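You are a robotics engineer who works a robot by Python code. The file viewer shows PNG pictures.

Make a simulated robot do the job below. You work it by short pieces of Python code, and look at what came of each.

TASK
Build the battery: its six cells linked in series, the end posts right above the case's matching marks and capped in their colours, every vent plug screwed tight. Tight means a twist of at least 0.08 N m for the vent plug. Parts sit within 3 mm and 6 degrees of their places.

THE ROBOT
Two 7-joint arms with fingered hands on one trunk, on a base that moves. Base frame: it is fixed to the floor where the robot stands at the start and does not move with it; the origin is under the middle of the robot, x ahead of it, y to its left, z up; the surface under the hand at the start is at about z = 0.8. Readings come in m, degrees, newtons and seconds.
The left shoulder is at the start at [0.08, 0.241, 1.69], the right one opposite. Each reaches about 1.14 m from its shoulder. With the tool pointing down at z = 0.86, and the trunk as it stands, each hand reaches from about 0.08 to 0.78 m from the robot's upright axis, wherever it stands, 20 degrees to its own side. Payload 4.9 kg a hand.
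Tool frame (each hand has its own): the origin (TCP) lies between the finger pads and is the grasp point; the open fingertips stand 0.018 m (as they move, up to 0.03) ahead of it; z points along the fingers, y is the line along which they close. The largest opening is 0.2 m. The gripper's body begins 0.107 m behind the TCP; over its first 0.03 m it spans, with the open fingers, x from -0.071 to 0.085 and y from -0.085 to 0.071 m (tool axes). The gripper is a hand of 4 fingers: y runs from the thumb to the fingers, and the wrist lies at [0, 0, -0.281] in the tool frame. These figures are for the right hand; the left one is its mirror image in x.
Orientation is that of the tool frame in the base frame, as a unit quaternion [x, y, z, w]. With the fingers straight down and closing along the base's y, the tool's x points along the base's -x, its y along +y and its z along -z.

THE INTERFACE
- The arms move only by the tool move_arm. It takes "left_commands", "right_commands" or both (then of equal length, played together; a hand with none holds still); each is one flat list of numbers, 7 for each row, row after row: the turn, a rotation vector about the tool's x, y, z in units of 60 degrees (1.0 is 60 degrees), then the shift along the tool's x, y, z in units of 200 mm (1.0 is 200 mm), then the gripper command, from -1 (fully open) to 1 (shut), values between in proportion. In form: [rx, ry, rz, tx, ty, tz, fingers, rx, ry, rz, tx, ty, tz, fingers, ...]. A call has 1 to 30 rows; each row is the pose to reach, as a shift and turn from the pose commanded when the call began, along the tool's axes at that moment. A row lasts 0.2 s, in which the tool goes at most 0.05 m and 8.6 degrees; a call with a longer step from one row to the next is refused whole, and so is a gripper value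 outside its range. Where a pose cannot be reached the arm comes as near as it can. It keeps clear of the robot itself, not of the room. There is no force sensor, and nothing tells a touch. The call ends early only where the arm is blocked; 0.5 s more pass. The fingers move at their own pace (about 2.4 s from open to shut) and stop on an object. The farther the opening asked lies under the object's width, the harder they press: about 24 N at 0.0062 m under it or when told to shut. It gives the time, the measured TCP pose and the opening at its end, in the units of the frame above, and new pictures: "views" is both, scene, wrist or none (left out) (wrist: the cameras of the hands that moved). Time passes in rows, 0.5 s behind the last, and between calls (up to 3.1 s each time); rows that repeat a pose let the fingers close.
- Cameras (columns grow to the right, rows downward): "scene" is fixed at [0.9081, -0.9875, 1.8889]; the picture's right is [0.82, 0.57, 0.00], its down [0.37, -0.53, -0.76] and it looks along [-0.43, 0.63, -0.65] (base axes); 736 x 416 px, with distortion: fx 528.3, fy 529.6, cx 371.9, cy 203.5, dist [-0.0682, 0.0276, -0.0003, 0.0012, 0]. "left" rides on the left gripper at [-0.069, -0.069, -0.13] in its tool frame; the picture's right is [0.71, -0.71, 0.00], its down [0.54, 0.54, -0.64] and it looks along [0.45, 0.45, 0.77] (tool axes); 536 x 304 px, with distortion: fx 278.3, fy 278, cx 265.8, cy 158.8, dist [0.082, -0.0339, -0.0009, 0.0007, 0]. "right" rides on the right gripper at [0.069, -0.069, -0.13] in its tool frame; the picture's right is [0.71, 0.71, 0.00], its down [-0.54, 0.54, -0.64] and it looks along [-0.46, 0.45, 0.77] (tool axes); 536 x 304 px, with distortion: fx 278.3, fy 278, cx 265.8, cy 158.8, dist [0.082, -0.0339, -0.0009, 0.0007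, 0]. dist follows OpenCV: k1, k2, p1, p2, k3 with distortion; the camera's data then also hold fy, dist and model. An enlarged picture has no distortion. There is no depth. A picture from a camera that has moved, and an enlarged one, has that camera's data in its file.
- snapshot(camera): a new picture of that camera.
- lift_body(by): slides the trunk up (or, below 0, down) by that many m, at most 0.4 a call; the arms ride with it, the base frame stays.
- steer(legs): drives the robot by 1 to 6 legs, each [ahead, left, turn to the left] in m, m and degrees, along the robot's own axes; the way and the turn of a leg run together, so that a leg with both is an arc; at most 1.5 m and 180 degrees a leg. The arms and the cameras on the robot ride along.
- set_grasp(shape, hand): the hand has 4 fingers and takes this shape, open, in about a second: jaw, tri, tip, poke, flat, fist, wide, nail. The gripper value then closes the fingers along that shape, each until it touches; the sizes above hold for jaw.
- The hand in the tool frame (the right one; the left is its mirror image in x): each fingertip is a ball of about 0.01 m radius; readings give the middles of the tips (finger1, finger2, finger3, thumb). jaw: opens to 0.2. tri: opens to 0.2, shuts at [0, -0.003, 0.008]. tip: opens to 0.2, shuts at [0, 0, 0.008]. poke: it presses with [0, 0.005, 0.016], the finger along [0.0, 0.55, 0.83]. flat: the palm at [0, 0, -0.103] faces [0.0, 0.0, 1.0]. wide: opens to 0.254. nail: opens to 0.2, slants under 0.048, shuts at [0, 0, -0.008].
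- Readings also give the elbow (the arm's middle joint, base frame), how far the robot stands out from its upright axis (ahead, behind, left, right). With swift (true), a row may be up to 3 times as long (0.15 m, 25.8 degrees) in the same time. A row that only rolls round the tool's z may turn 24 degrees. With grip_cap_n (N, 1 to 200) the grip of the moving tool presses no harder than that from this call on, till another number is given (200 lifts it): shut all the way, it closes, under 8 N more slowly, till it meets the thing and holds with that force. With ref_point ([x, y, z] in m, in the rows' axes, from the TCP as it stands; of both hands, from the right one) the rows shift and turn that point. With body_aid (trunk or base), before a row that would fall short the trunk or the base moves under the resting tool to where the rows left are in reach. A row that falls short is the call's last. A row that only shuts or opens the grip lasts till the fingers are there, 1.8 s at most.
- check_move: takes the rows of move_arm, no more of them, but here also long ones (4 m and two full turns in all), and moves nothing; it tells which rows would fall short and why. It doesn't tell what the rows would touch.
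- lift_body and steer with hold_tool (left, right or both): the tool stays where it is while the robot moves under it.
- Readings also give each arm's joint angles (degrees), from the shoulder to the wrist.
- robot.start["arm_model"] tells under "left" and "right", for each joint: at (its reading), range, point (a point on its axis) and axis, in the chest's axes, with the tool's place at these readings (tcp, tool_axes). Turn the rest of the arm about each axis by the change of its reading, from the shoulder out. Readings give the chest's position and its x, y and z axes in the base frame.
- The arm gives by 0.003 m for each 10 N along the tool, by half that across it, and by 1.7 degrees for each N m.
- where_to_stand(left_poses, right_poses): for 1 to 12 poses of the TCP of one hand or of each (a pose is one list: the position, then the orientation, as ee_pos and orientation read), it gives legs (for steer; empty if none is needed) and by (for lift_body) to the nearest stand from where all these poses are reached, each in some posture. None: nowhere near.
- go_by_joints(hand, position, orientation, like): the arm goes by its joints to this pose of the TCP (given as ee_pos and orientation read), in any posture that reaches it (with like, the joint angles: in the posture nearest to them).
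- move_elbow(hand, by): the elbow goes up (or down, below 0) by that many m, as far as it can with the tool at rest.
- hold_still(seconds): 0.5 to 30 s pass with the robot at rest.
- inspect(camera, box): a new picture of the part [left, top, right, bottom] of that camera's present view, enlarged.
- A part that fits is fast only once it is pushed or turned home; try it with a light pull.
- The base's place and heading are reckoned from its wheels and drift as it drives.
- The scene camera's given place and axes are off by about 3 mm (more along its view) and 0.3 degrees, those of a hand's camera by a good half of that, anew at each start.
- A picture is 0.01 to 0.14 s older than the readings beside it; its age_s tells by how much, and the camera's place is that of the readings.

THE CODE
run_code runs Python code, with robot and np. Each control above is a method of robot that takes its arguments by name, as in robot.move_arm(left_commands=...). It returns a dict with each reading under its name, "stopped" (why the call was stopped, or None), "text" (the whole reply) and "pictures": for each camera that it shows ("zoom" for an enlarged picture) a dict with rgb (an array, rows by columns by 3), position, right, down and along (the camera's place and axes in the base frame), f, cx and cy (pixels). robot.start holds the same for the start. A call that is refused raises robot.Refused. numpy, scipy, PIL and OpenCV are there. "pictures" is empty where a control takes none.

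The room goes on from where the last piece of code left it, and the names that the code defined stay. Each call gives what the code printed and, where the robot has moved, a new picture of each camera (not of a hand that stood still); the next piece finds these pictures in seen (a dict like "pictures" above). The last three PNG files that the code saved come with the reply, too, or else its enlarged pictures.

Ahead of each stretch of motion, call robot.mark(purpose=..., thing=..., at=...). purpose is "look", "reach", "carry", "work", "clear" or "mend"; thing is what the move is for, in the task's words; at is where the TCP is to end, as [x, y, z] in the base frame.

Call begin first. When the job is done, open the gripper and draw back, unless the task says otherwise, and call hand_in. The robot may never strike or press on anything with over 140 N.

Request:
begin()

```text
The code runs in /workdir/runs/start0.
t: 0.0
left_ee_pos: [0.5132, 0.4622, 1.0971]
left_orientation: [0.0, 1.0, 0.0, -0.001]
left_grip_width: 0.2001
left_shape: jaw
left_fingertips: [[-0.1101, 0.0001, 0.008], [0.0004, 0.1099, 0.0079], [0.11, 0.0005, 0.0077], [0.0002, -0.1099, 0.0079]]
left_joint angles: [28.2, 6.1, -1.0, 108.0, 0.2, -113.9, 62.9]
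left_elbow: [0.1588, 0.2828, 1.2499]
right_ee_pos: [0.5866, -0.0286, 1.179]
right_orientation: [0.0, 1.0, 0.0, -0.001]
right_grip_width: 0.1997
right_shape: jaw
right_fingertips: [[0.1092, 0.0001, 0.0079], [0.0001, 0.109, 0.0087], [-0.1092, 0.0001, 0.0087], [0.0001, -0.1101, 0.0083]]
right_joint angles: [32.0, 43.8, -81.2, 104.9, 45.4, -106.6, -27.8]
right_elbow: [0.3688, -0.371, 1.3723]
trunk travel left (down, up): [-0.708, 0.132]
robot x, y, heading: [0.001, -0.0021, -0.1]
stands out: [0.707, 0.3, 0.583, 0.454]
chest position: [0.0057, 0.0016, 1.6914]
chest axes: [[1.0, 0.0, -0.0037], [0.0, 1.0, -0.0007], [0.0037, 0.0007, 1.0]]
at 0 s; pictures: scene, right, left
```

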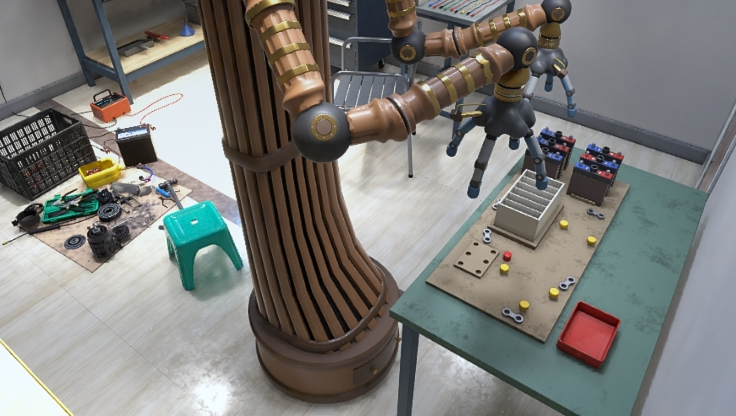

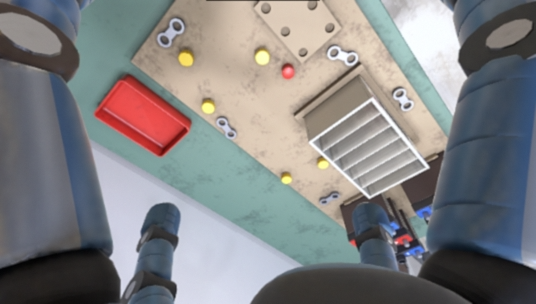

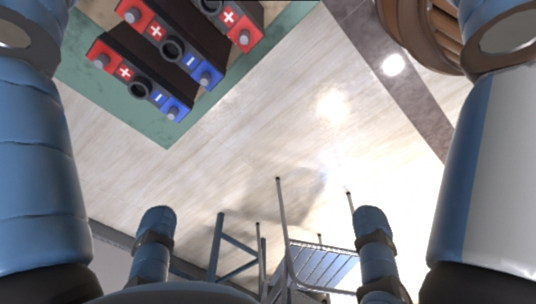

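```python
import pickle,os
from PIL import Image
print(robot.start.keys())
print({k:(v if k!='rgb' else v.shape) for k,v in robot.start['pictures']['scene'].items()})
print(robot.start['arm_model'])
a=robot.inspect(camera='scene',box=[490,110,640,250])
Image.fromarray(a['pictures']['zoom']['rgb']).save('a.png')
print(a['text'])
print({k:(v if k!='rgb' else v.shape) for k,v in a['pictures']['zoom'].items()})
b=robot.inspect(camera='scene',box=[430,190,630,350])
Image.fromarray(b['pictures']['zoom']['rgb']).save('b.png')
```

```text
dict_keys(['stopped', 'text', 't', 'left_ee_pos', 'left_orientation', 'left_grip_width', 'left_shape', 'left_fingertips', 'left_joint angles', 'left_elbow', 'right_ee_pos', 'right_orientation', 'right_grip_width', 'right_shape', 'right_fingertips', 'right_joint angles', 'right_elbow', 'trunk travel left (down, up)', 'robot x, y, heading', 'stands out', 'chest position', 'chest axes', 'pictures', 'arm_model'])
{'position': array([ 0.9081, -0.9875,  1.8889]), 'right': array([0.8244, 0.566 , 0.    ]), 'down': array([ 0.3657, -0.5327, -0.7632]), 'along': array([-0.432 ,  0.6292, -0.6461]), 'f': 528.3, 'cx': 371.9, 'cy': 203.5, 'fy': 529.6, 'dist': array([-0.0682,  0.0276, -0.0003,  0.0012,  0.    ]), 'model': 'radial', 'age_s': 0.033, 'rgb': (416, 736, 3)}
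{'left': {'at': [28.18, 6.08, -1.0, 108.0, 0.19, -113.95, 62.88], 'range': [[-107.0, 107.0], [-66.0, 124.0], [-147.0, 147.0], [2.0, 147.0], [-164.0, 164.0], [-115.0, 115.0], [-172.0, 172.0]], 'point': [[0.0733, 0.2398, 0.1109], [0.0737, 0.2398, 0.0006], [0.0868, 0.2466, -0.1328], [0.1538, 0.2813, -0.4394], [0.276, 0.3441, -0.4228], [0.5037, 0.4609, -0.3073], [0.5041, 0.4609, -0.3773]], 'axis': [[-0.0037, -0.0007, 1.0], [0.4723, -0.8815, 0.0012], [-0.0971, -0.0507, 0.994], [0.4568, -0.8895, -0.0007], [-0.8109, -0.4161, -0.4114], [0.4557, -0.8902, 0.0022], [-0.0063, -0.0008, 1.0]], 'slides': [False, False, False, False, False, False, False], 'tcp': [0.5054, 0.4611, -0.588], 'tool_axes': [[-1.0, 0.0001, -0.0063], [0.0001, 1.0, 0.0008], [0.0063, 0.0008, -1.0]]}, 'right': {'at': [32.02, 43.8, -81.22, 104.91, 45.44, -106.65, -27.77], 'range': [[-107.0, 107.0], [-66.0, 124.0], [-147.0, 147.0], [2.0, 147.0], [-164.0, 164.0], [-115.0, 115.0], [-172.0, 172.0]], 'point': [[0.0733, -0.2421, 0.1106], [0.0738, -0.242, 0.0003], [0.1528, -0.2912, -0.0963], [0.3629, -0.3737, -0.3172], [0.4518, -0.2681, -0.3065], [0.5766, -0.0302, -0.2251], [0.577, -0.0301, -0.2951]], 'axis': [[0.0037, 0.0007, -1.0], [-0.5302, -0.8479, -0.0025], [0.5895, -0.3665, -0.7199], [0.5214, -0.508, 0.6856], [0.4446, 0.8475, 0.2899], [0.8848, -0.466, 0.0053], [0.0064, 0.0007, -1.0]], 'slides': [False, False, False, False, False, False, False], 'tcp': [0.5784, -0.03, -0.5058], 'tool_axes': [[-1.0, 0.0001, -0.0064], [0.0001, 1.0, 0.0007], [0.0064, 0.0007, -1.0]]}}
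2.93 times; it has an f, cx and cy of its own
{'position': array([ 0.9081, -0.9875,  1.8889]), 'right': array([0.8244, 0.566 , 0.    ]), 'down': array([ 0.3657, -0.5327, -0.7632]), 'along': array([-0.432 ,  0.6292, -0.6461]), 'f': 1548.2, 'cx': -204.7, 'cy': 277.8, 'age_s': 0.033, 'rgb': (416, 736, 3)}
at 0 s; pictures: a.png, b.png
```

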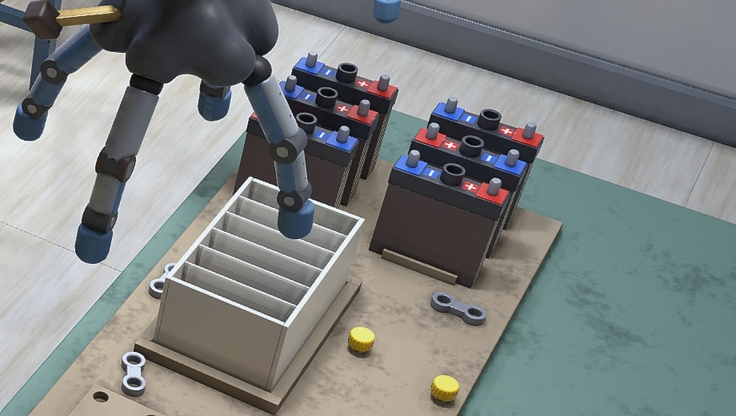

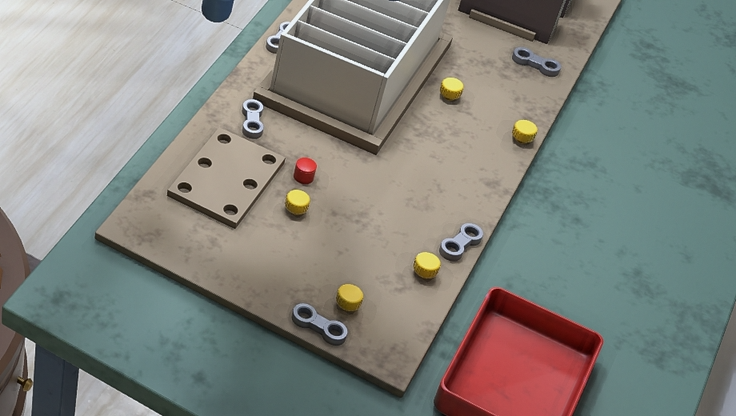

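```python
Z={}
def zoom(cam,box,name):
    a=robot.inspect(camera=cam,box=box)
    p=a['pictures']['zoom']; Z[name]=p
    Image.fromarray(p['rgb']).save(name+'.png'); return p
zoom('right',[280,50,450,210],'r1')
zoom('right',[140,0,380,140],'r2')
zoom('right',[260,140,460,290],'r3')
```

```text
at 0 s; pictures: r1.png, r2.png, r3.png
```

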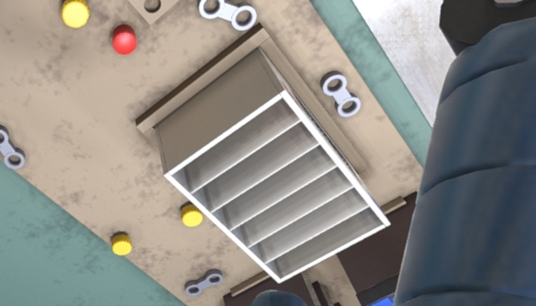

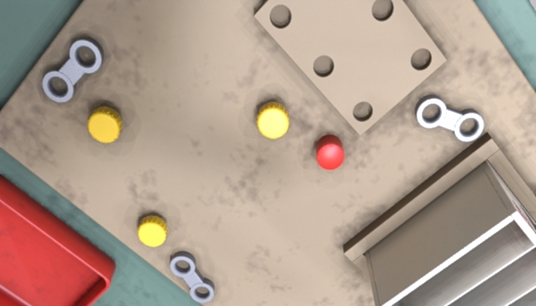

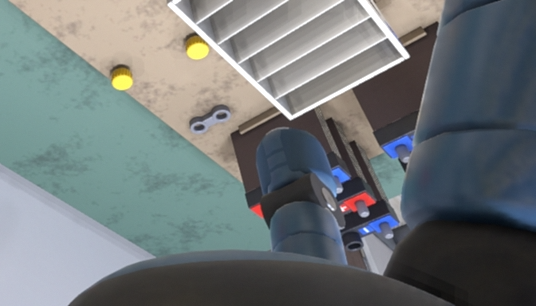

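```python
zoom('left',[60,0,300,140],'l1')
zoom('scene',[475,160,595,250],'s1')
zoom('scene',[510,115,633,210],'s2')
```

```text
at 0 s; pictures: l1.png, s1.png, s2.png
```

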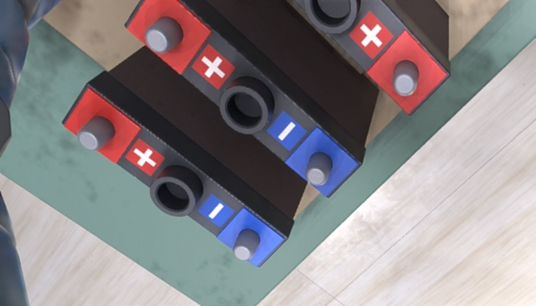

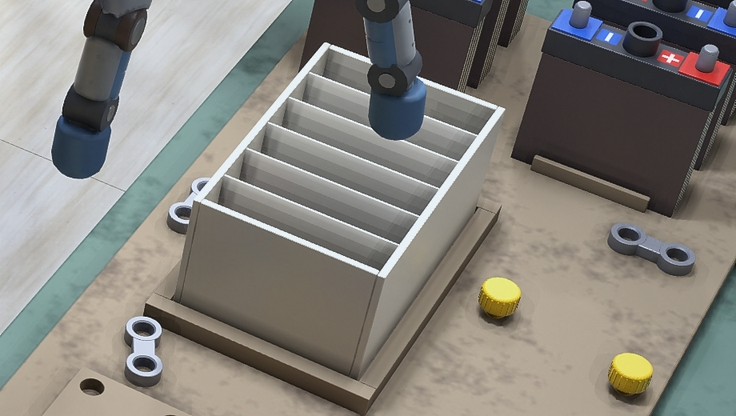

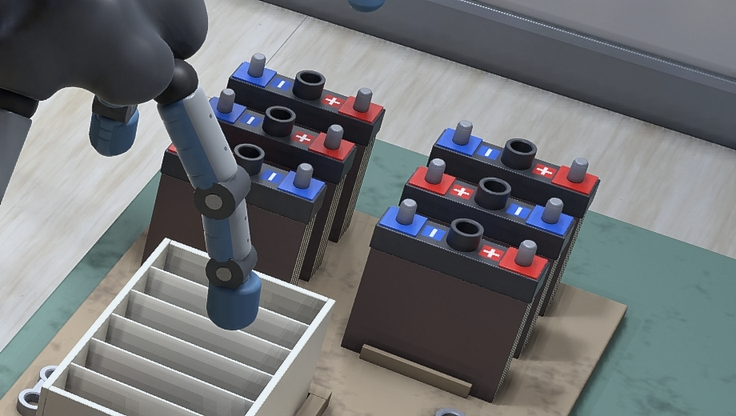

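```python
import cv2
def ray(p,u,v):
    if 'dist' in p and p['dist'] is not None:
        K=np.array([[p['f'],0,p['cx']],[0,p.get('fy',p['f']),p['cy']],[0,0,1]])
        x,y=cv2.undistortPoints(np.array([[[u,v]]],float),K,np.array(p['dist']))[0,0]
    else:
        x=(u-p['cx'])/p['f'];y=(v-p['cy'])/p['f']
    d=np.array(p['along'])+x*np.array(p['right'])+y*np.array(p['down'])
    return np.array(p['position']),d/np.linalg.norm(d)
def onz(p,u,v,z):
    o,d=ray(p,u,v); return o+d*(z-o[2])/d[2]
def tri(*obs):
    A=np.zeros((3,3));b=np.zeros(3);R=[]
    for p,u,v in obs:
        o,d=ray(p,u,v);M=np.eye(3)-np.outer(d,d);A+=M;b+=M@o;R.append((M,o))
    x=np.linalg.solve(A,b)
    return x,[float(np.linalg.norm(M@(x-o))) for M,o in R]
def proj(p,X):
    X=np.atleast_2d(X)-np.array(p['position'])
    c=np.stack([X@p['right'],X@p['down'],X@p['along']],1)
    x=c[:,0]/c[:,2];y=c[:,1]/c[:,2]
    if 'dist' in p and p['dist'] is not None:
        k1,k2,p1,p2,k3=p['dist'];r2=x*x+y*y;f=1+k1*r2+k2*r2*r2+k3*r2**3
        x,y=x*f+2*p1*x*y+p2*(r2+2*x*x),y*f+p1*(r2+2*y*y)+2*p2*x*y
    return np.stack([p['f']*x+p['cx'],p.get('fy',p['f'])*y+p['cy']],1)
np.set_printoptions(precision=4,suppress=True,linewidth=150)
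Z['a']=a['pictures']['zoom'];Z['b']=b['pictures']['zoom']
# case corners
print(tri((Z['s1'],195,200),(Z['r1'],285,90)))
print(tri((Z['s1'],383,277),(Z['r1'],165,176)))
print(tri((Z['s1'],504,108),(Z['r1'],280,282)))
print(tri((Z['s1'],329,43),(Z['r1'],390,224)))
print('red',tri((Z['b'],305,164),(Z['r2'],330,155)))
print('y',tri((Z['b'],298,197),(Z['r2'],273,122)))
print('y',tri((Z['b'],349,292),(Z['r2'],103,125)))
print('y',tri((Z['b'],426,260),(Z['r2'],151,233)))
print('base corner',tri((Z['s1'],363,395),(Z['r1'],135,124)))
zoom('right',[340,60,430,160],'r4')
zoom('right',[290,70,400,150],'r5')
```

```text
(array([0.5503, 0.173 , 0.9069]), [0.0025248923188478083, 0.0025248923188479094])
(array([0.6753, 0.1696, 0.9085]), [0.0012598930032728295, 0.0012598930032727686])
(array([0.6797, 0.378 , 0.9046]), [0.0016483728814266746, 0.001648372881426614])
(array([0.5549, 0.3893, 0.8981]), [0.0022159710684218916, 0.002215971068421922])
red (array([0.6346, 0.0743, 0.8319]), [0.0022955086602823847, 0.0022955086602826])
y (array([0.648 , 0.0238, 0.8326]), [0.002588281939235189, 0.0025882819392350075])
y (array([ 0.7416, -0.067 ,  0.8335]), [0.002471245537812278, 0.00247124553781235])
y (array([0.7904, 0.0164, 0.8328]), [0.0019940506696576083, 0.001994050669657764])
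base corner (array([0.6859, 0.1479, 0.8314]), [0.0025249368555110055, 0.0025249368555111226])
at 0 s; pictures: r4.png, r5.png
```

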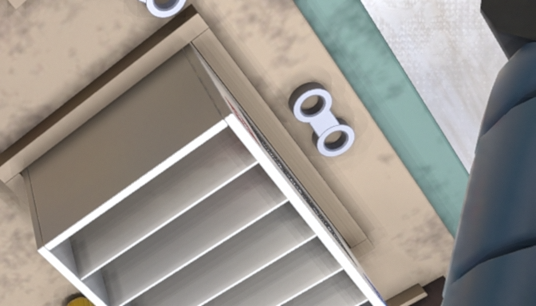

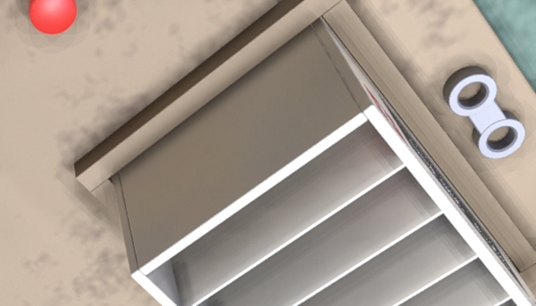

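```python
zoom('scene',[560,135,630,210],'s3')
zoom('scene',[515,115,585,190],'s4')
zoom('left',[130,0,330,110],'l2')
for n in ['s3','s4']: print(Z[n]['f'])
```

```text
2893.7
2903.4
at 0 s; pictures: s3.png, s4.png, l2.png
```

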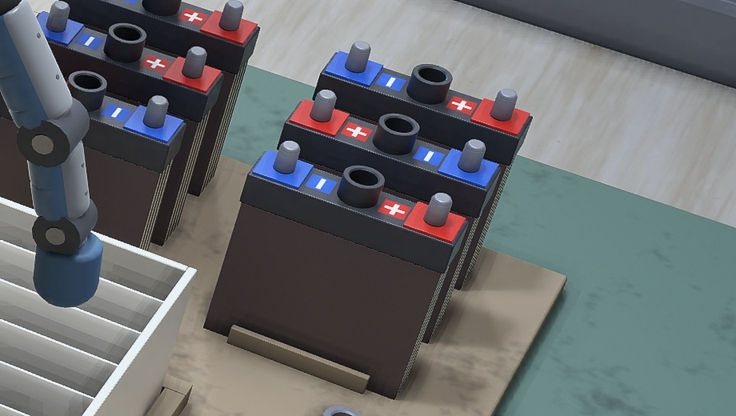

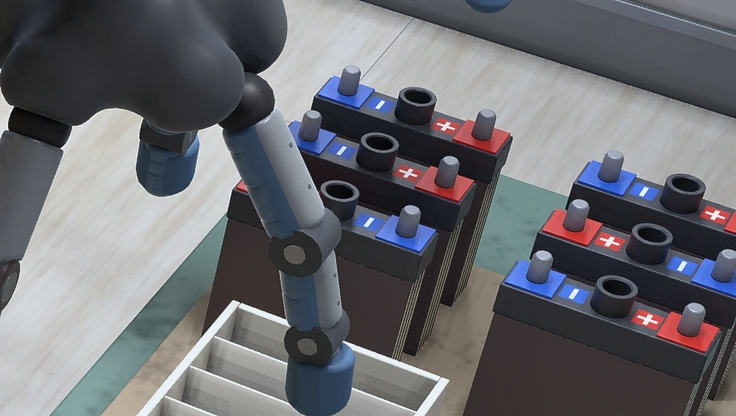

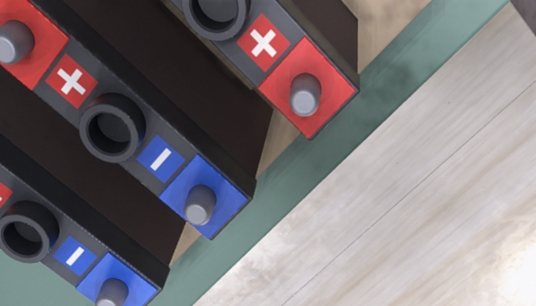

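```python
print('N3 red',tri((Z['l1'],91,138),(Z['s4'],487,113)))
print('N3 blue',tri((Z['l1'],243,252),(Z['s4'],351,70)))
print('N2 red',tri((Z['l1'],158,41),(Z['s4'],450,160)))
print('N2 blue',tri((Z['l1'],317,176),(Z['s4'],312,114)))
print('N2 neck',tri((Z['l1'],244,108),(Z['s4'],378,145)))
print('N3 neck',tri((Z['l1'],173,195),(Z['s4'],417,98)))
print('N3 plus',tri((Z['l1'],145,158),(Z['s4'],446,127)))
print('N2 plus',tri((Z['l1'],214,67),(Z['s4'],408,174)))
print('N2 minus',tri((Z['l1'],286,131),(Z['s4'],343,151)))
print('N3 minus',tri((Z['l1'],217,211),(Z['s4'],379,105)))
for zz in [0.81,0.815,0.82]:
    print(zz,onz(Z['s3'],205,327,zz),onz(Z['s3'],397,398,zz), onz(Z['s3'],566,276,zz))
```

```text
N3 red (array([0.6223, 0.59  , 0.9448]), [0.00013409674497804193, 0.00013409674497797942])
N3 blue (array([0.5383, 0.594 , 0.9428]), [0.00036487765850062306, 0.0003648776585007761])
N2 red (array([0.6207, 0.5305, 0.9436]), [0.00013818553774558705, 0.0001381855377457672])
N2 blue (array([0.5369, 0.5317, 0.9439]), [0.0002455336597363372, 0.00024553365973655286])
N2 neck (array([0.5792, 0.5314, 0.9379]), [0.0006910892477935307, 0.0006910892477934394])
N3 neck (array([0.5807, 0.5932, 0.9386]), [0.00043850229242108665, 0.00043850229242138703])
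N3 plus (array([0.6011, 0.5946, 0.9247]), [0.00013236421828289756, 0.00013236421828283833])
N2 plus (array([0.5996, 0.5314, 0.9253]), [0.00011356230133128887, 0.00011356230133110091])
N2 minus (array([0.5592, 0.5326, 0.9257]), [0.0001584279501279959, 0.00015842795012776799])
N3 minus (array([0.5596, 0.5944, 0.9253]), [0.00024214825980297254, 0.00024214825980289976])
0.81 [0.6811 0.4608 0.81  ] [0.7932 0.4598 0.81  ] [0.8443 0.6318 0.81  ]
0.815 [0.6822 0.4541 0.815 ] [0.7937 0.4531 0.815 ] [0.8446 0.6243 0.815 ]
0.82 [0.6832 0.4474 0.82  ] [0.7942 0.4463 0.82  ] [0.8449 0.6168 0.82  ]
at 0 s; pictures: none, as the robot has not moved
```

```python
from scipy.spatial.transform import Rotation as Rot, Slerp
from scipy.optimize import least_squares
S0=robot.start['pictures']['scene']
print('table corner',onz(S0,391,311,0.8),onz(S0,708,193,0.8),onz(S0,560,416,0.8))
for n,(u,v,z) in dict(plugA=(298,197,.833),plugB=(349,292,.833),plugC=(426,260,.833),plugD=(452,84,.833),plugE=(524,126,.833),red=(305,164,.833),lk1=(252,117,.822),lk2=(320,321,.822),lk3=(461,239,.822),lk4=(536,59,.822),lk5=(278,36,.822)).items():
    print(n,onz(Z['b'],u,v,z))
def Ryaw(deg): # tool down; deg=0: tool y along +Y ; -90: tool y along +X
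    return Rot.from_euler('z',deg,degrees=True)*Rot.from_quat([0,1,0,0])
AM=robot.start['arm_model']
def fk(hand,q,chest=np.array(robot.start['chest position']),CA=np.array(robot.start['chest axes'])):
    m=AM[hand];R=np.eye(3);t=np.zeros(3);pts=[]
    for i in range(7):
        ax=np.array(m['axis'][i]);ax=ax/np.linalg.norm(ax);pt=np.array(m['point'][i])
        pts.append(R@pt+t)
        Ri=Rot.from_rotvec(ax*np.radians(q[i]-m['at'][i])).as_matrix()
        t=t+R@(pt-Ri@pt);R=R@Ri
    p=R@np.array(m['tcp'])+t;T=R@np.array(m['tool_axes']).T
    return chest+CA.T@p,CA.T@T,[chest+CA.T@x for x in pts]
print(fk('left',robot.start['left_joint angles'])[:2])
qA=list(Ryaw(-90).as_quat())
poses=[[0.58,0.47,0.915]+qA,[0.74,0.59,0.915]+qA,[0.74,0.59,1.07]+qA,[0.615,0.19,1.07]+qA,[0.615,0.37,0.92]+qA]
print(robot.where_to_stand(left_poses=poses)['text'])
poses2=[[0.79,0.016,0.83]+qA,[0.72,-0.1,0.825]+qA,[0.81,0.22,0.83]+qA,[0.5,0.24,0.825]+qA,[0.615,0.19,1.0]+qA]
print(robot.where_to_stand(left_poses=poses2)['text'])
print(robot.where_to_stand(left_poses=poses+poses2)['text'])
```

```text
table corner [ 0.4629 -0.2522  0.8   ] [1.075  0.7527 0.8   ] [ 0.926  -0.2866  0.8   ]
plugA [0.6499 0.0257 0.833 ]
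plugB [ 0.7432 -0.0644  0.833 ]
plugC [0.7916 0.0184 0.833 ]
plugD [0.7247 0.2923 0.833 ]
plugE [0.8146 0.2694 0.833 ]
red [0.6364 0.0753 0.833 ]
lk1 [0.5537 0.1219 0.822 ]
lk2 [ 0.7318 -0.1048  0.822 ]
lk3 [0.8105 0.0768 0.822 ]
lk4 [0.7907 0.4061 0.822 ]
lk5 [0.5186 0.2709 0.822 ]
(array([0.5093, 0.4626, 1.1014]), array([[-1.    , -0.0005,  0.0038],
       [-0.0005,  1.    ,  0.0005],
       [-0.0038,  0.0005, -1.    ]]))
legs: [[0.15, 0.075, 0.0]]
by: -0.1
legs: [[0.075, 0.0, 0.0], [0.0, 0.0, -15.0]]
by: -0.3
legs: [[0.075, 0.0, 0.0], [0.0, 0.0, -15.0]]
by: -0.3
at 0 s; pictures: scene
```

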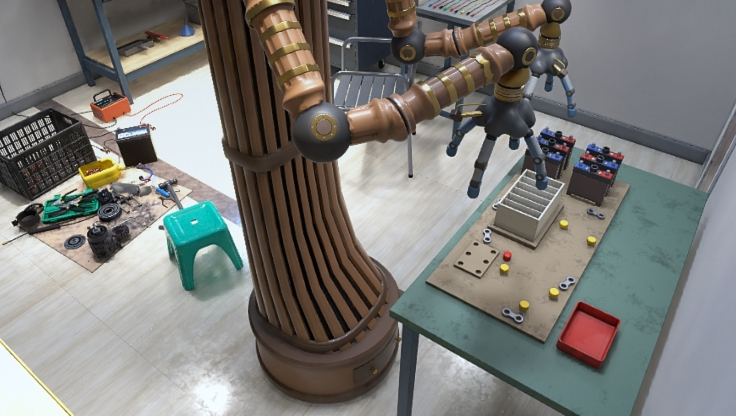

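```python
def ik(hand,p,R,chest,q0,w=1e-3):
    m=AM[hand];lo=np.array(m['range'])[:,0];hi=np.array(m['range'])[:,1]
    def f(q):
        pp,T,_=fk(hand,q,chest)
        return np.r_[(pp-p)*1000,Rot.from_matrix(T@R.as_matrix().T).as_rotvec()*300,(q-q0)*w]
    r=least_squares(f,np.clip(q0,lo+1,hi-1),bounds=(lo,hi))
    return r.x,np.linalg.norm(r.fun[:6])
c0=np.array(robot.start['chest position'])
tests=dict(F3=[.74,.59,.915],F3up=[.74,.59,1.07],N1=[.58,.47,.915],S1up=[.615,.19,1.07],S1=[.615,.19,.92],pC=[.79,.018,.825],l2=[.732,-.105,.82],pE=[.815,.27,.825],l5=[.519,.27,.82],l5up=[.519,.27,1.0],l1=[.554,.12,.82],l1up=[.57,.19,.99])
for dx,dz in [(0,-.2),(0,-.28),(.06,-.15),(.06,-.2),(.1,-.12)]:
    print(dx,dz)
    for n,p in tests.items():
        q,e=ik('left',np.array(p),Ryaw(-90),c0+[dx,0,dz],np.array([10,30,0,70,0,-90,0.]))
        print('  ',n,q.round(0),round(e,1))
```

```text
0 -0.2
   F3 [ 28.  42.  -1.  54.   0. -97. -28.] 0.0
   F3up [  29.   47.   -2.   68.    1. -115.  -27.] 0.0
   N1 [  22.   15.    3.   98.   -1. -113.  -25.] 0.0
   S1up [  47.   48.  -75.  111.   52. -115.   49.] 0.0
   S1 [   0.   14.   -7.  101.    2. -115.    7.] 0.0
   pC [-16.  44.  -3.  39.   2. -83.  18.] 0.0
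   l2 [-27.  43.  -4.  40.   3. -83.  29.] 0.0
   pE [  3.  42.  -2.  43.   1. -85.  -2.] 0.0
   l5 [   7.   -2.   -3.  105.   -0. -104.   -4.] 0.0
   l5up [ 107.  -32.  -87.  125.  -36. -115.  -39.] 21.5
   l1 [  -4.    5.  -12.   98.    1. -103.   15.] 0.0
   l1up [  55.   34.  -80.  114.   38. -115.   41.] 0.0
0 -0.28
   F3 [  28.   44.   -1.   63.    1. -107.  -27.] 0.0
   F3up [   6.   59.   43.   71.  -40. -115.  -50.] 0.0
   N1 [ -25.   34.   67.  105.  -35. -115.  -55.] 0.0
   S1up [  46.   59.  -74.  114.   65. -115.   58.] 0.0
   S1 [  46.   36.  -71.  107.   37. -115.   38.] 0.0
   pC [-16.  42.  -4.  54.   3. -96.  19.] 0.0
   l2 [-26.  41.  -5.  55.   3. -96.  30.] 0.0
   pE [  3.  40.  -3.  56.   2. -97.  -1.] 0.0
   l5 [   7.    1.   -3.  114.    0. -115.   -4.] 0.0
   l5up [ 107.  -41.  -90.  133.  -49. -115.  -48.] 48.7
   l1 [  -4.    7.  -11.  107.    1. -114.   16.] 0.0
   l1up [  52.   48.  -81.  118.   54. -115.   54.] 0.0
0.06 -0.15
   F3 [ 30.  33.   1.  63.  -0. -97. -30.] 0.0
   F3up [  22.   38.   13.   78.   -9. -115.  -36.] 0.0
   N1 [  21.    7.    7.  102.   -1. -109.  -28.] 0.0
   S1up [  56.   40.  -84.  118.   45. -115.   49.] 0.0
   S1 [   1.    5.   -8.  105.    1. -110.    7.] 0.0
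   pC [-17.  34.  -5.  50.   3. -84.  20.] 0.0
   l2 [-27.  34.  -6.  49.   4. -83.  32.] 0.0
   pE [  4.  31.  -3.  54.   1. -85.  -2.] 0.0
   l5 [  7. -10.  -2. 106.  -0. -97.  -5.] 0.0
   l5up [  95.  -27.  -73.  127.  -29. -115.  -37.] 0.0
   l1 [ -2.  -3. -13. 100.  -1. -97.  15.] 0.0
   l1up [  96.  -23.  -87.  119.  -26. -115.  -20.] 0.0
0.06 -0.2
   F3 [  30.   34.    1.   69.   -0. -103.  -30.] 0.0
   F3up [   5.   47.   42.   81.  -33. -115.  -52.] 0.0
   N1 [ -11.   11.   43.  107.   -8. -115.  -36.] 0.0
   S1up [  54.   48.  -83.  121.   55. -115.   56.] 0.0
   S1 [  53.   15.  -69.  110.   15. -115.   21.] 0.0
   pC [-16.  32.  -6.  59.   3. -92.  21.] 0.0
   l2 [-26.  32.  -7.  59.   4. -91.  33.] 0.0
   pE [  4.  30.  -3.  62.   2. -93.  -1.] 0.0
   l5 [   7.   -9.   -2.  113.   -0. -104.   -5.] 0.0
   l5up [ 105.  -38.  -79.  131.  -42. -115.  -50.] 0.0
   l1 [  -2.   -3.  -13.  106.   -1. -104.   16.] 0.0
   l1up [ 102.  -35.  -88.  123.  -39. -115.  -33.] 0.0
0.1 -0.12
   F3 [ 31.  28.   2.  68.  -1. -96. -33.] 0.0
   F3up [  24.   32.   12.   84.   -7. -115.  -37.] 0.0
   N1 [  20.    1.   10.  104.   -0. -105.  -30.] 0.0
   S1up [ 103.  -35.  -89.  122.  -39. -115.  -33.] 0.0
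   S1 [   2.   -1.   -8.  108.   -0. -106.    6.] 0.0
   pC [-16.  28.  -7.  55.   3. -83.  22.] 0.0
   l2 [-28.  29.  -8.  54.   4. -82.  34.] 0.0
   pE [  4.  25.  -3.  59.   1. -85.  -2.] 0.0
   l5 [  7. -15.  -2. 107.  -0. -92.  -5.] 0.0
   l5up [  68.  -20.  -51.  129.  -17. -115.  -26.] 0.0
   l1 [ -1.  -8. -14. 101.  -2. -93.  15.] 0.0
   l1up [  68.  -13.  -66.  121.  -14. -115.   -8.] 0.0
at 0 s; pictures: none, as the robot has not moved
```

```python
for dx,dz in [(0,-.1),(0,-.13),(0,-.17),(0.03,-.13)]:
    print(dx,dz)
    for n,p in tests.items():
        q,e=ik('left',np.array(p),Ryaw(-90),c0+[dx,0,dz],np.array([10,30,0,70,0,-90,0.]))
        print('  ',n,q.round(0),round(e,1))
```

```text
0 -0.1
   F3 [ 28.  45.  -1.  35.   1. -80. -28.] 0.0
   F3up [  28.   43.   -1.   61.    1. -104.  -27.] 0.0
   N1 [  21.   12.    4.   88.   -1. -100.  -25.] 0.0
   S1up [  44.   29.  -65.  105.   29. -115.   31.] 0.0
   S1 [   0.   11.   -7.   90.    1. -101.    7.] 0.0
   pC [-16.  51. -12.  11.  11. -60.  19.] 20.1
   l2 [-25.  52. -33.  11.  29. -59.  31.] 18.3
   pE [  3.  51.  -3.  11.   3. -60.  -2.] 14.3
   l5 [  7.  -2.  -3.  92.  -0. -90.  -4.] 0.0
   l5up [   7.    1.   -3.  114.    0. -115.   -4.] 0.0
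   l1 [ -4.   5. -12.  84.   1. -89.  15.] 0.0
   l1up [   1.    7.   -8.  105.    1. -112.    7.] 0.0
0 -0.13
   F3 [ 28.  44.  -1.  42.   0. -86. -28.] 0.0
   F3up [  28.   44.   -1.   63.    1. -107.  -27.] 0.0
   N1 [  21.   13.    4.   91.   -1. -104.  -25.] 0.0
   S1up [  46.   36.  -71.  107.   37. -115.   38.] 0.0
   S1 [   0.   11.   -7.   94.    1. -105.    7.] 0.0
   pC [-17.  53.  -8.  11.   7. -63.  18.] 7.3
   l2 [-25.  53. -30.  11.  27. -62.  31.] 5.4
   pE [  3.  53.  -6.  11.   6. -64.  -2.] 1.5
   l5 [  7.  -2.  -3.  96.  -0. -94.  -4.] 0.0
   l5up [ -73.   20.   90.  117.  -22. -115.  -27.] 0.0
   l1 [ -4.   4. -12.  89.   1. -93.  15.] 0.0
   l1up [  44.   14.  -58.  108.   13. -115.   19.] 0.0
0 -0.17
   F3 [ 28.  43.  -1.  50.   0. -92. -28.] 0.0
   F3up [  29.   45.   -1.   66.    1. -112.  -27.] 0.0
   N1 [  21.   14.    4.   96.   -1. -109.  -25.] 0.0
   S1up [  47.   43.  -74.  110.   46. -115.   45.] 0.0
   S1 [   0.   13.   -7.   98.    2. -111.    7.] 0.0
   pC [-17.  47.  -2.  29.   2. -76.  18.] 0.0
   l2 [-27.  45.  -3.  31.   2. -77.  29.] 0.0
   pE [  3.  44.  -2.  35.   1. -79.  -2.] 0.0
   l5 [   7.   -2.   -3.  101.   -0. -100.   -4.] 0.0
   l5up [-104.  -31.   89.  120.   34. -115.   31.] 0.0
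   l1 [ -4.   4. -12.  94.   1. -99.  15.] 0.0
   l1up [  54.   27.  -77.  111.   30. -115.   34.] 0.0
0.03 -0.13
   F3 [ 29.  38.  -0.  53.   0. -90. -29.] 0.0
   F3up [  29.   40.   -1.   70.    1. -110.  -29.] 0.0
   N1 [  21.    9.    6.   96.   -1. -105.  -27.] 0.0
   S1up [  52.   36.  -77.  112.   39. -115.   42.] 0.0
   S1 [   1.    8.   -7.   99.    1. -106.    7.] 0.0
   pC [-17.  42.  -3.  32.   2. -74.  19.] 0.0
   l2 [-28.  41.  -3.  33.   2. -74.  30.] 0.0
   pE [  3.  39.  -2.  38.   1. -77.  -2.] 0.0
   l5 [  7.  -6.  -3. 100.  -0. -94.  -4.] 0.0
   l5up [  97.  -21.  -79.  121.  -23. -115.  -29.] 0.0
   l1 [ -3.   1. -13.  93.   0. -94.  15.] 0.0
   l1up [  61.   15.  -77.  113.   16. -115.   23.] 0.0
at 0 s; pictures: none, as the robot has not moved
```

```python
ST={'last':robot.start}
def pose(h,r=None):
    r=r or ST['last']; return np.array(r[h+'_ee_pos']),Rot.from_quat(r[h+'_orientation'])
CMD={h:[*pose(h),0.2] for h in ['left','right']}
def sync(h):
    CMD[h][0],CMD[h][1]=pose(h)
def gval(w): return float(np.clip(1-10*w,-1,1))
def plan(h,wps,acc=0.012,rotmax=8.0,start=None):
    """wps: dicts p,R,w,v(step per row),b(blend radius). returns rows (p,R,w)"""
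    p0,R0,w0=start or CMD[h]
    P=[np.array(p0,float)];Rs=[R0];W=[w0];V=[0.04];B=[0]
    for d in wps:
        P.append(np.array(d.get('p',P[-1]),float));Rs.append(d.get('R',Rs[-1]));W.append(d.get('w',W[-1]));V.append(d.get('v',0.042));B.append(d.get('b',0.03))
    n=len(P)-1;N=200
    s=np.linspace(0,n,n*N+1);idx=np.minimum(s.astype(int),n-1);fr=s-idx
    P=np.array(P);X=P[idx]+(P[idx+1]-P[idx])*fr[:,None]
    L=np.linalg.norm(np.diff(P,axis=0),axis=1)
    for k in range(1,n):
        b=min(B[k],0.48*L[k-1],0.48*L[k])
        if b<1e-4: continue
        s0=k-b/L[k-1];s1=k+b/L[k];A=P[k]+(P[k-1]-P[k])*b/L[k-1];C=P[k]+(P[k+1]-P[k])*b/L[k]
        m=(s>=s0)&(s<=s1);t=np.where(s[m]<k,0.5*(s[m]-s0)/(k-s0),0.5+0.5*(s[m]-k)/(s1-k))[:,None]
        X[m]=(1-t)**2*A+2*t*(1-t)*P[k]+t*t*C
    sl=Slerp(np.arange(n+1),Rot.concatenate(Rs));RR=sl(s)
    dp=np.linalg.norm(np.diff(X,axis=0),axis=1);da=np.degrees((RR[:-1].inv()*RR[1:]).magnitude())
    Wd=np.interp(s,np.arange(n+1),W)
    vseg=np.array(V)[idx[:-1]+1]
    ds=np.maximum(np.maximum(dp,da/rotmax*vseg),np.abs(np.diff(Wd))/0.016*vseg)+1e-7
    v=np.r_[vseg,vseg[-1]].copy();v[0]=min(v[0],0.008);v[-1]=min(v[-1],0.004)
    for i in range(len(ds)): v[i+1]=min(v[i+1],np.sqrt(v[i]**2+2*acc*ds[i]))
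    for i in range(len(ds)-1,-1,-1): v[i]=min(v[i],np.sqrt(v[i+1]**2+2*acc*ds[i]))
    T=np.r_[0,np.cumsum(ds/(0.5*(v[1:]+v[:-1])))]
    nr=max(1,int(np.ceil(T[-1]-1e-6)));ts=np.linspace(0,T[-1],nr+1)[1:];ss=np.clip(np.interp(ts,T,s),0,n)
    return [(np.array([np.interp(x,s,X[:,j]) for j in range(3)]),sl(x),float(np.interp(x,s,Wd))) for x in ss]
def flat(h,rows):
    p0,R0,_=CMD[h];out=[]
    for p,R,w in rows:
        out+=list((R0.inv()*R).as_rotvec()/np.radians(60))+list(R0.inv().apply(p-p0)/0.2)+[gval(w)]
    return [float(x) for x in out]
def yawof(R): 
    y=R.apply([0,1,0]);return np.degrees(np.arctan2(-y[0],y[1]))
def report(r,h='left'):
    p,R=pose(h,r)
    print('t',r['t'],h,p,'yaw %.2f'%yawof(R),'err mm',((p-CMD[h][0])*1000).round(1),'deg',np.degrees((R*CMD[h][1].inv()).as_rotvec()).round(2),'w',r[h+'_grip_width'],'q',r[h+'_joint angles'],'stopped',r['stopped'])
def run(left=None,right=None,quiet=False,**kw):
    D={h:list(x) for h,x in (('left',left),('right',right)) if x}
    n=max(len(x) for x in D.values())
    for h in D: D[h]+=[D[h][-1]]*(n-len(D[h]))
    for i in range(0,n,30):
        r=robot.move_arm(**{h+'_commands':flat(h,D[h][i:i+30]) for h in D},**kw)
        ST['last']=r
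        for h in D: CMD[h]=list(D[h][i:i+30][-1])
        if r['stopped'] or 'short' in r['text']:
            print(r['text']);break
    if not quiet:
        for h in D: report(r,h)
    return r
def check(h,rows):
    k=max(1,int(np.ceil(len(rows)/30)));rr=rows[::-1][::k][::-1]
    print(robot.check_move(**{h+'_commands':flat(h,rr)})['text'])
# right park pose
pr=robot.start['pictures']['right'];p,R=pose('right')
CT={}
for h in ['left','right']:
    pc=robot.start['pictures'][h];p,R=pose(h)
    CT[h]=(R.inv().apply(pc['position']-p),R.inv().as_matrix()@np.array([pc['right'],pc['down'],pc['along']]).T)
    print(h,CT[h])
def camat(h,p,R):
    t,M=CT[h];M=R.as_matrix()@M;d=dict(robot.start['pictures'][h]);d.update(position=p+R.apply(t),right=M[:,0],down=M[:,1],along=M[:,2]);return d
pR=np.array([0.40,-0.24,1.16])
for yaw,tilt in [(15,10),(20,15),(20,22)]:
    RR_=Rot.from_euler('z',yaw,degrees=True)*Rot.from_rotvec(np.radians(tilt)*np.array([1,-1,0])/np.sqrt(2))*Ryaw(0)
    c=camat('right',pR-[0,0,.1],RR_)
    print(yaw,tilt,c['position'],proj(c,[[.55,.18,.86],[.55,.38,.86],[.6,.28,.95]]).round(0).tolist(),ik('right',pR,RR_,c0,np.array(robot.start['right_joint angles'])))
```

```text
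left (array([-0.0693, -0.0683, -0.1294]), array([[ 0.7069,  0.543 ,  0.4533],
       [-0.7073,  0.5418,  0.454 ],
       [ 0.0009, -0.6415,  0.7671]]))
right (array([ 0.0687, -0.0683, -0.1306]), array([[ 0.7072, -0.5406, -0.4557],
       [ 0.707 ,  0.5423,  0.4539],
       [ 0.0016, -0.6433,  0.7657]]))
15 10 [ 0.3408 -0.3421  1.1718] [[302.0, 212.0], [333.0, 244.0], [303.0, 270.0]] (array([  85.6054,   62.9789, -124.1363,  137.0595,   47.495 ,  -79.5429,  -44.9337]), np.float64(2.975548127058576e-05))
20 15 [ 0.346  -0.3553  1.161 ] [[284.0, 194.0], [311.0, 224.0], [282.0, 249.0]] (array([  89.0062,   64.7368, -125.4422,  136.7645,   49.6892,  -72.3812,  -53.3641]), np.float64(3.265829788923207e-05))
20 22 [ 0.3411 -0.3656  1.1448] [[284.0, 168.0], [310.0, 196.0], [281.0, 220.0]] (array([  94.235 ,   66.1287, -127.6791,  136.2487,   51.8819,  -63.1705,  -59.0745]), np.float64(3.6732264979020374e-05))
at 0 s; pictures: none, as the robot has not moved
```

```python
RP=Rot.from_euler('z',20,degrees=True)*Rot.from_rotvec(np.radians(24)*np.array([1,-1,0])/np.sqrt(2))*Ryaw(0)
rl=plan('left',[dict(p=[0.579,0.531,1.14],R=Ryaw(-90),w=0.134)])
rr=plan('right',[dict(p=[0.42,-0.24,1.16],R=RP,v=0.035)])
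print(len(rl),len(rr))
check('left',rl);check('right',rr)
robot.mark(purpose='reach',thing='cell',at=[0.579,0.531,0.915])
r=robot.set_grasp(shape='tip',hand='left');ST['last']=r;print(r['text'])
r=run(left=rl,right=rr)
print(r['text'])
```

```text
14 10
every row is in reach
left fingertips at the last pose, as now bent (base frame): [[0.578, 0.421, 1.133], [0.688, 0.531, 1.133], [0.578, 0.641, 1.133], [0.468, 0.531, 1.133]]
every row is in reach
right fingertips at the last pose, as now bent (base frame): [[0.321, -0.269, 1.122], [0.38, -0.141, 1.185], [0.52, -0.206, 1.185], [0.461, -0.335, 1.122]]
t: 0.9
left_ee_pos: [0.5135, 0.4624, 1.0971]
left_orientation: [0.0, 1.0, -0.001, -0.001]
left_grip_width: 0.2001
left_shape: tip
left_fingertips: [[-0.1403, 0.0002, -0.008], [0.0004, 0.1099, 0.0079], [0.1403, -0.0002, -0.0076], [0.0002, -0.1099, 0.0079]]
left_joint angles: [28.2, 6.2, -1.0, 107.9, 0.2, -114.0, 62.9]
left_elbow: [0.1586, 0.2801, 1.2498]
right_ee_pos: [0.5862, -0.029, 1.1793]
right_orientation: [0.0, 1.0, -0.001, -0.001]
right_grip_width: 0.1997
right_shape: jaw
right_fingertips: [[0.1092, 0.0001, 0.0079], [0.0001, 0.109, 0.0087], [-0.1092, 0.0001, 0.0087], [0.0001, -0.1101, 0.0083]]
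right_joint angles: [32.0, 43.8, -81.2, 104.9, 45.5, -106.7, -27.8]
right_elbow: [0.3688, -0.371, 1.3723]
trunk travel left (down, up): [-0.708, 0.132]
robot x, y, heading: [0.001, -0.0021, -0.1]
stands out: [0.707, 0.3, 0.583, 0.454]
chest position: [0.0057, 0.0016, 1.6914]
chest axes: [[1.0, 0.0, -0.0037], [0.0, 1.0, -0.0007], [0.0037, 0.0007, 1.0]]
t 5.1 left [0.5759 0.5308 1.1411] yaw -90.16 err mm [-3.1 -0.2  1.1] deg [ 0.41 -0.08 -0.16] w 0.1336 q [50.4, 20.1, -25.3, 97.4, 9.1, -115.0, -22.4] stopped None
t 5.1 right [ 0.4211 -0.2411  1.1603] yaw 22.21 err mm [ 1.1 -1.1  0.3] deg [-0.12  0.07 -0.34] w 0.1997 q [96.6, 62.2, -124.9, 134.6, 54.0, -65.3, -63.8] stopped None
t: 5.1
left_ee_pos: [0.5759, 0.5308, 1.1411]
left_orientation: [0.708, 0.706, 0.003, -0.002]
left_grip_width: 0.1336
left_shape: tip
left_fingertips: [[-0.1448, 0.0005, -0.0119], [0.0001, 0.0761, 0.0082], [0.1444, -0.0009, -0.0114], [0.0006, -0.0772, 0.0079]]
left_joint angles: [50.4, 20.1, -25.3, 97.4, 9.1, -115.0, -22.4]
left_elbow: [0.2143, 0.3781, 1.2828]
right_ee_pos: [0.4211, -0.2411, 1.1603]
right_orientation: [-0.167, 0.964, 0.169, 0.119]
right_grip_width: 0.1997
right_shape: jaw
right_fingertips: [[0.1092, 0.0001, 0.0079], [0.0001, 0.109, 0.0087], [-0.1092, 0.0001, 0.0087], [0.0001, -0.1101, 0.0083]]
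right_joint angles: [96.6, 62.2, -124.9, 134.6, 54.0, -65.3, -63.8]
right_elbow: [0.0678, -0.6278, 1.461]
left joints allow a turn about the tool's z of: [190.0, -200.0]
right joints allow a turn about the tool's z of: [240.0, -160.0]
trunk travel left (down, up): [-0.708, 0.132]
robot x, y, heading: [0.001, -0.0021, -0.1]
stands out: [0.685, 0.3, 0.688, 0.719]
chest position: [0.0044, 0.0003, 1.6906]
chest axes: [[1.0, 0.0, -0.0026], [0.0, 1.0, 0.0003], [0.0026, -0.0003, 1.0]]
at 5 s; pictures: scene, right, left
```

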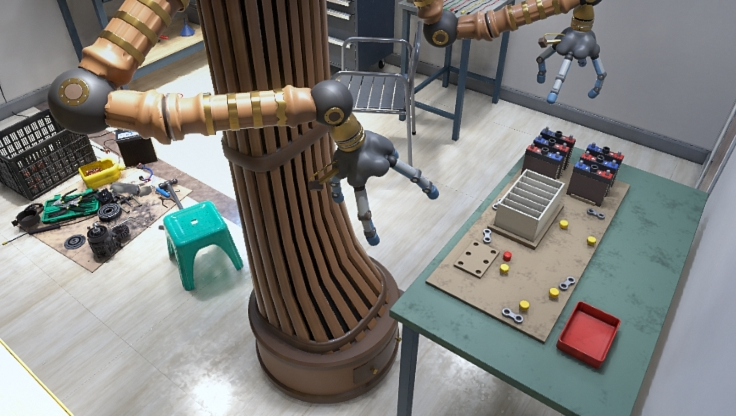

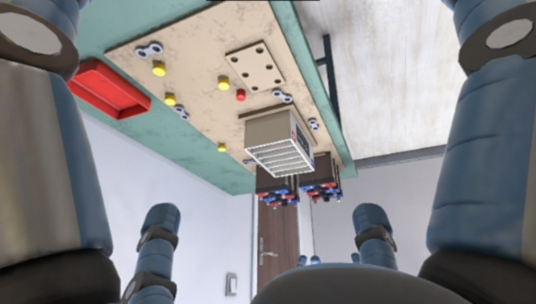

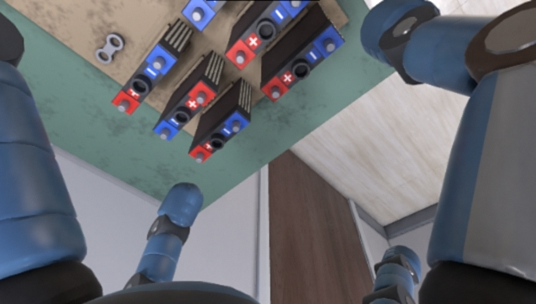

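```python
V1={k:v for k,v in seen.items()}
p=zoom('right',[255,105,345,185],'r6')
Image.fromarray(p['rgb'][::-1,::-1]).resize((1072,608),Image.LANCZOS).save('r6.png')
def big(name,k=2):
    im=Image.fromarray(Z[name]['rgb']);im.resize((im.width*k,im.height*k),Image.BICUBIC).save(name+'.png')
zoom('left',[190,0,370,110],'l3');big('l3')
zoom('left',[80,20,280,170],'l4');big('l4')
```

```text
at 5 s; pictures: r6.png, l3.png, l4.png
```

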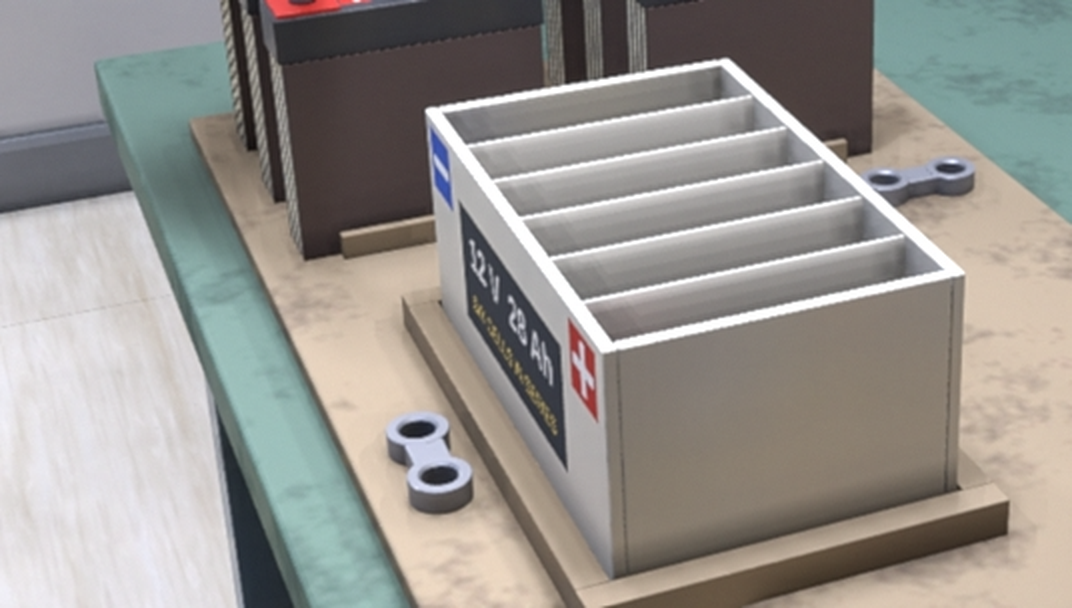

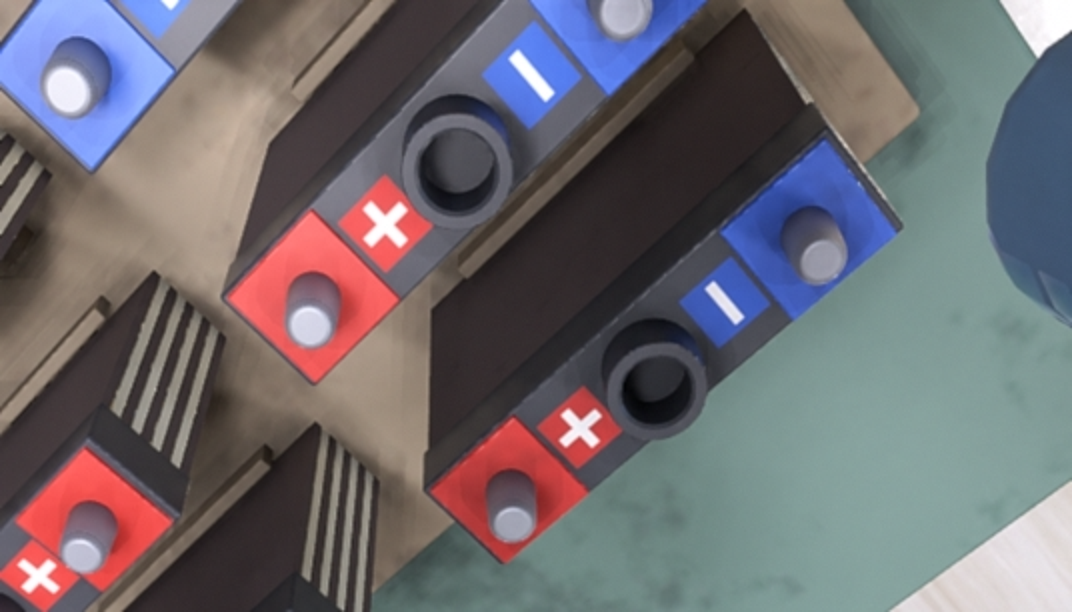

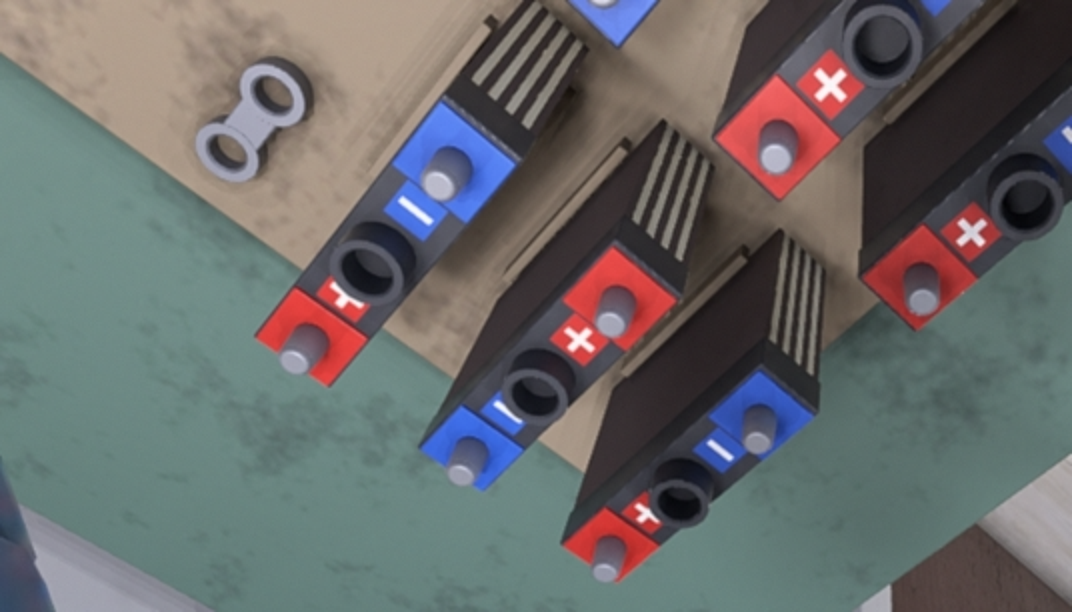

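```python
def u2(u,v,k=2): return ((u+.5)/k-.5,(v+.5)/k-.5)
# observations: (picture, camera, object, feature, u, v)
OBS=[]
def ob(pic,cam,obj,k=1,**f):
    for n,(u,v) in f.items(): OBS.append((pic,cam,obj,n,*u2(u,v,k)))
ob('l3','left','N2',2,red=(310,326),blue=(625,17),neck=(457,168),plus=(385,223),minus=(531,75))
ob('l3','left','N3',2,red=(513,523),blue=(821,260),neck=(657,388),plus=(580,427),minus=(724,302))
ob('l3','left','F1',2,blue=(67,93))
ob('l3','left','F2',2,red=(83,554))
ob('l4','left','F1',2,red=(295,360),blue=(439,182),neck=(368,270),minus=(416,211))
ob('l4','left','F2',2,red=(611,322),blue=(461,471),neck=(534,394),plus=(580,339))
ob('l4','left','F3',2,red=(606,569),blue=(757,437),neck=(681,501),minus=(720,450))
ob('l4','left','N2',2,red=(775,158),neck=(882,44),plus=(831,84))
ob('l4','left','N3',2,red=(923,299),neck=(1025,203),plus=(971,231))
ob('l1','left','N3',red=(91,138),blue=(243,252),neck=(173,195),plus=(145,158),minus=(217,211))
ob('l1','left','N2',red=(158,41),blue=(317,176),neck=(244,108),plus=(214,67),minus=(286,131))
ob('l1','left','N1',red=(405,84),plus=(371,35))
ob('l2','left','N1',red=(304,103),plus=(264,43))
ob('l2','left','N2',blue=(198,213),neck=(109,132),plus=(73,81),minus=(160,159))
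ob('s4','scene','N3',red=(487,113),blue=(351,70),neck=(417,98),plus=(446,127),minus=(379,105))
ob('s4','scene','N2',red=(450,160),blue=(312,114),neck=(378,145),plus=(408,174),minus=(343,151))
ob('s4','scene','N1',blue=(411,210),neck=(340,192),minus=(368,222))
ob('s3','scene','F1',red=(441,198),blue=(289,145),neck=(362,179),plus=(394,210),minus=(321,184))
ob('s3','scene','F2',red=(325,94),blue=(476,144),neck=(399,127),plus=(357,132),minus=(429,157))
ob('s3','scene','F3',red=(507,93),blue=(360,46),neck=(431,76),plus=(462,105),minus=(391,83))
cells=['N1','N2','N3','F1','F2','F3']
def corr(p,c):
    """camera with mount correction c (3 shift, 3 turn in the camera's axes)"""
    M=np.array([p['right'],p['down'],p['along']]).T;d=dict(p)
    d['position']=np.array(p['position'])+M@c[:3];M=M@Rot.from_rotvec(c[3:]).as_matrix()
    d['right'],d['down'],d['along']=M.T;return d
pics=sorted({o[0] for o in OBS})
def unpack(x):
    return dict(left=x[0:6],scene=x[6:12]),x[12:17],{n:x[17+3*i:20+3*i] for i,n in enumerate(cells)}
def feat(dim,c,n):
    a,zp,zn,b,zt=dim
    l={'red':(a,zp),'blue':(-a,zp),'neck':(0,zn),'plus':(b,zt),'minus':(-b,zt)}[n]
    return np.array([c[0]+l[0]*np.cos(c[2]),c[1]+l[0]*np.sin(c[2]),l[1]])
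def res(x):
    C,dim,O=unpack(x);out=[]
    for pic,cam,obj,n,u,v in OBS:
        out+=list((proj(corr(Z[pic],C[cam]),feat(dim,O[obj],n))[0]-[u,v])/0.8)
    out+=list(C['left']/np.r_[[.0015]*3,[.003]*3])+list(C['scene']/np.r_[.003,.003,.005,[.005]*3])
    return np.array(out)
x0=np.r_[np.zeros(12),.042,.944,.938,.02,.925,.58,.47,np.pi,.58,.53,0,.58,.59,0,.74,.47,0,.74,.53,np.pi,.74,.59,0]
s=least_squares(res,x0);C,dim,O=unpack(s.x)
print(np.sqrt(np.mean(s.fun**2)),C,dim)
for n in O: print(n,O[n][:2],np.degrees(O[n][2]))
print(np.abs(s.fun).max(), np.sqrt(np.diag(np.linalg.inv(s.jac.T@s.jac)))[:23])
c=corr(Z['l3'],C['left'])
for u,v in [(222,297),(313,387),(424,491),(502,566),(830,130),(903,226)]: print(onz(c,*u2(u,v),dim[4]))
```

```text
14.479540275699748 {'left': array([-0.0025,  0.0133,  0.0084,  0.0472,  0.0442, -0.03  ]), 'scene': array([-0.0317,  0.003 ,  0.0281, -0.0061,  0.0163, -0.0086])} [0.0451 0.9206 0.919  0.0203 0.9055]
N1 [0.5696 0.4735] 181.57960119794512
N2 [0.5703 0.5382] 1.064867178540544
N3 [0.5688 0.6025] 1.0257877644287565
F1 [0.7191 0.4767] 1.431722922821013
F2 [0.7311 0.5398] 179.79121300436327
F3 [0.7299 0.6032] 0.8562582223142271
121.46308258273848 [0.0008 0.0011 0.0012 0.0021 0.0022 0.0022 0.0027 0.0026 0.0045 0.0014 0.0016 0.0019 0.0002 0.0019 0.0019 0.0001 0.002  0.0002 0.0003 0.0083 0.0002
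 0.0003 0.0038]
[0.6302 0.5246 0.9055]
[0.6297 0.5529 0.9055]
[0.628  0.5891 0.9055]
[0.6271 0.6169 0.9055]
[0.5091 0.5877 0.9055]
[0.5081 0.6149 0.9055]
at 5 s; pictures: none, as the robot has not moved
```

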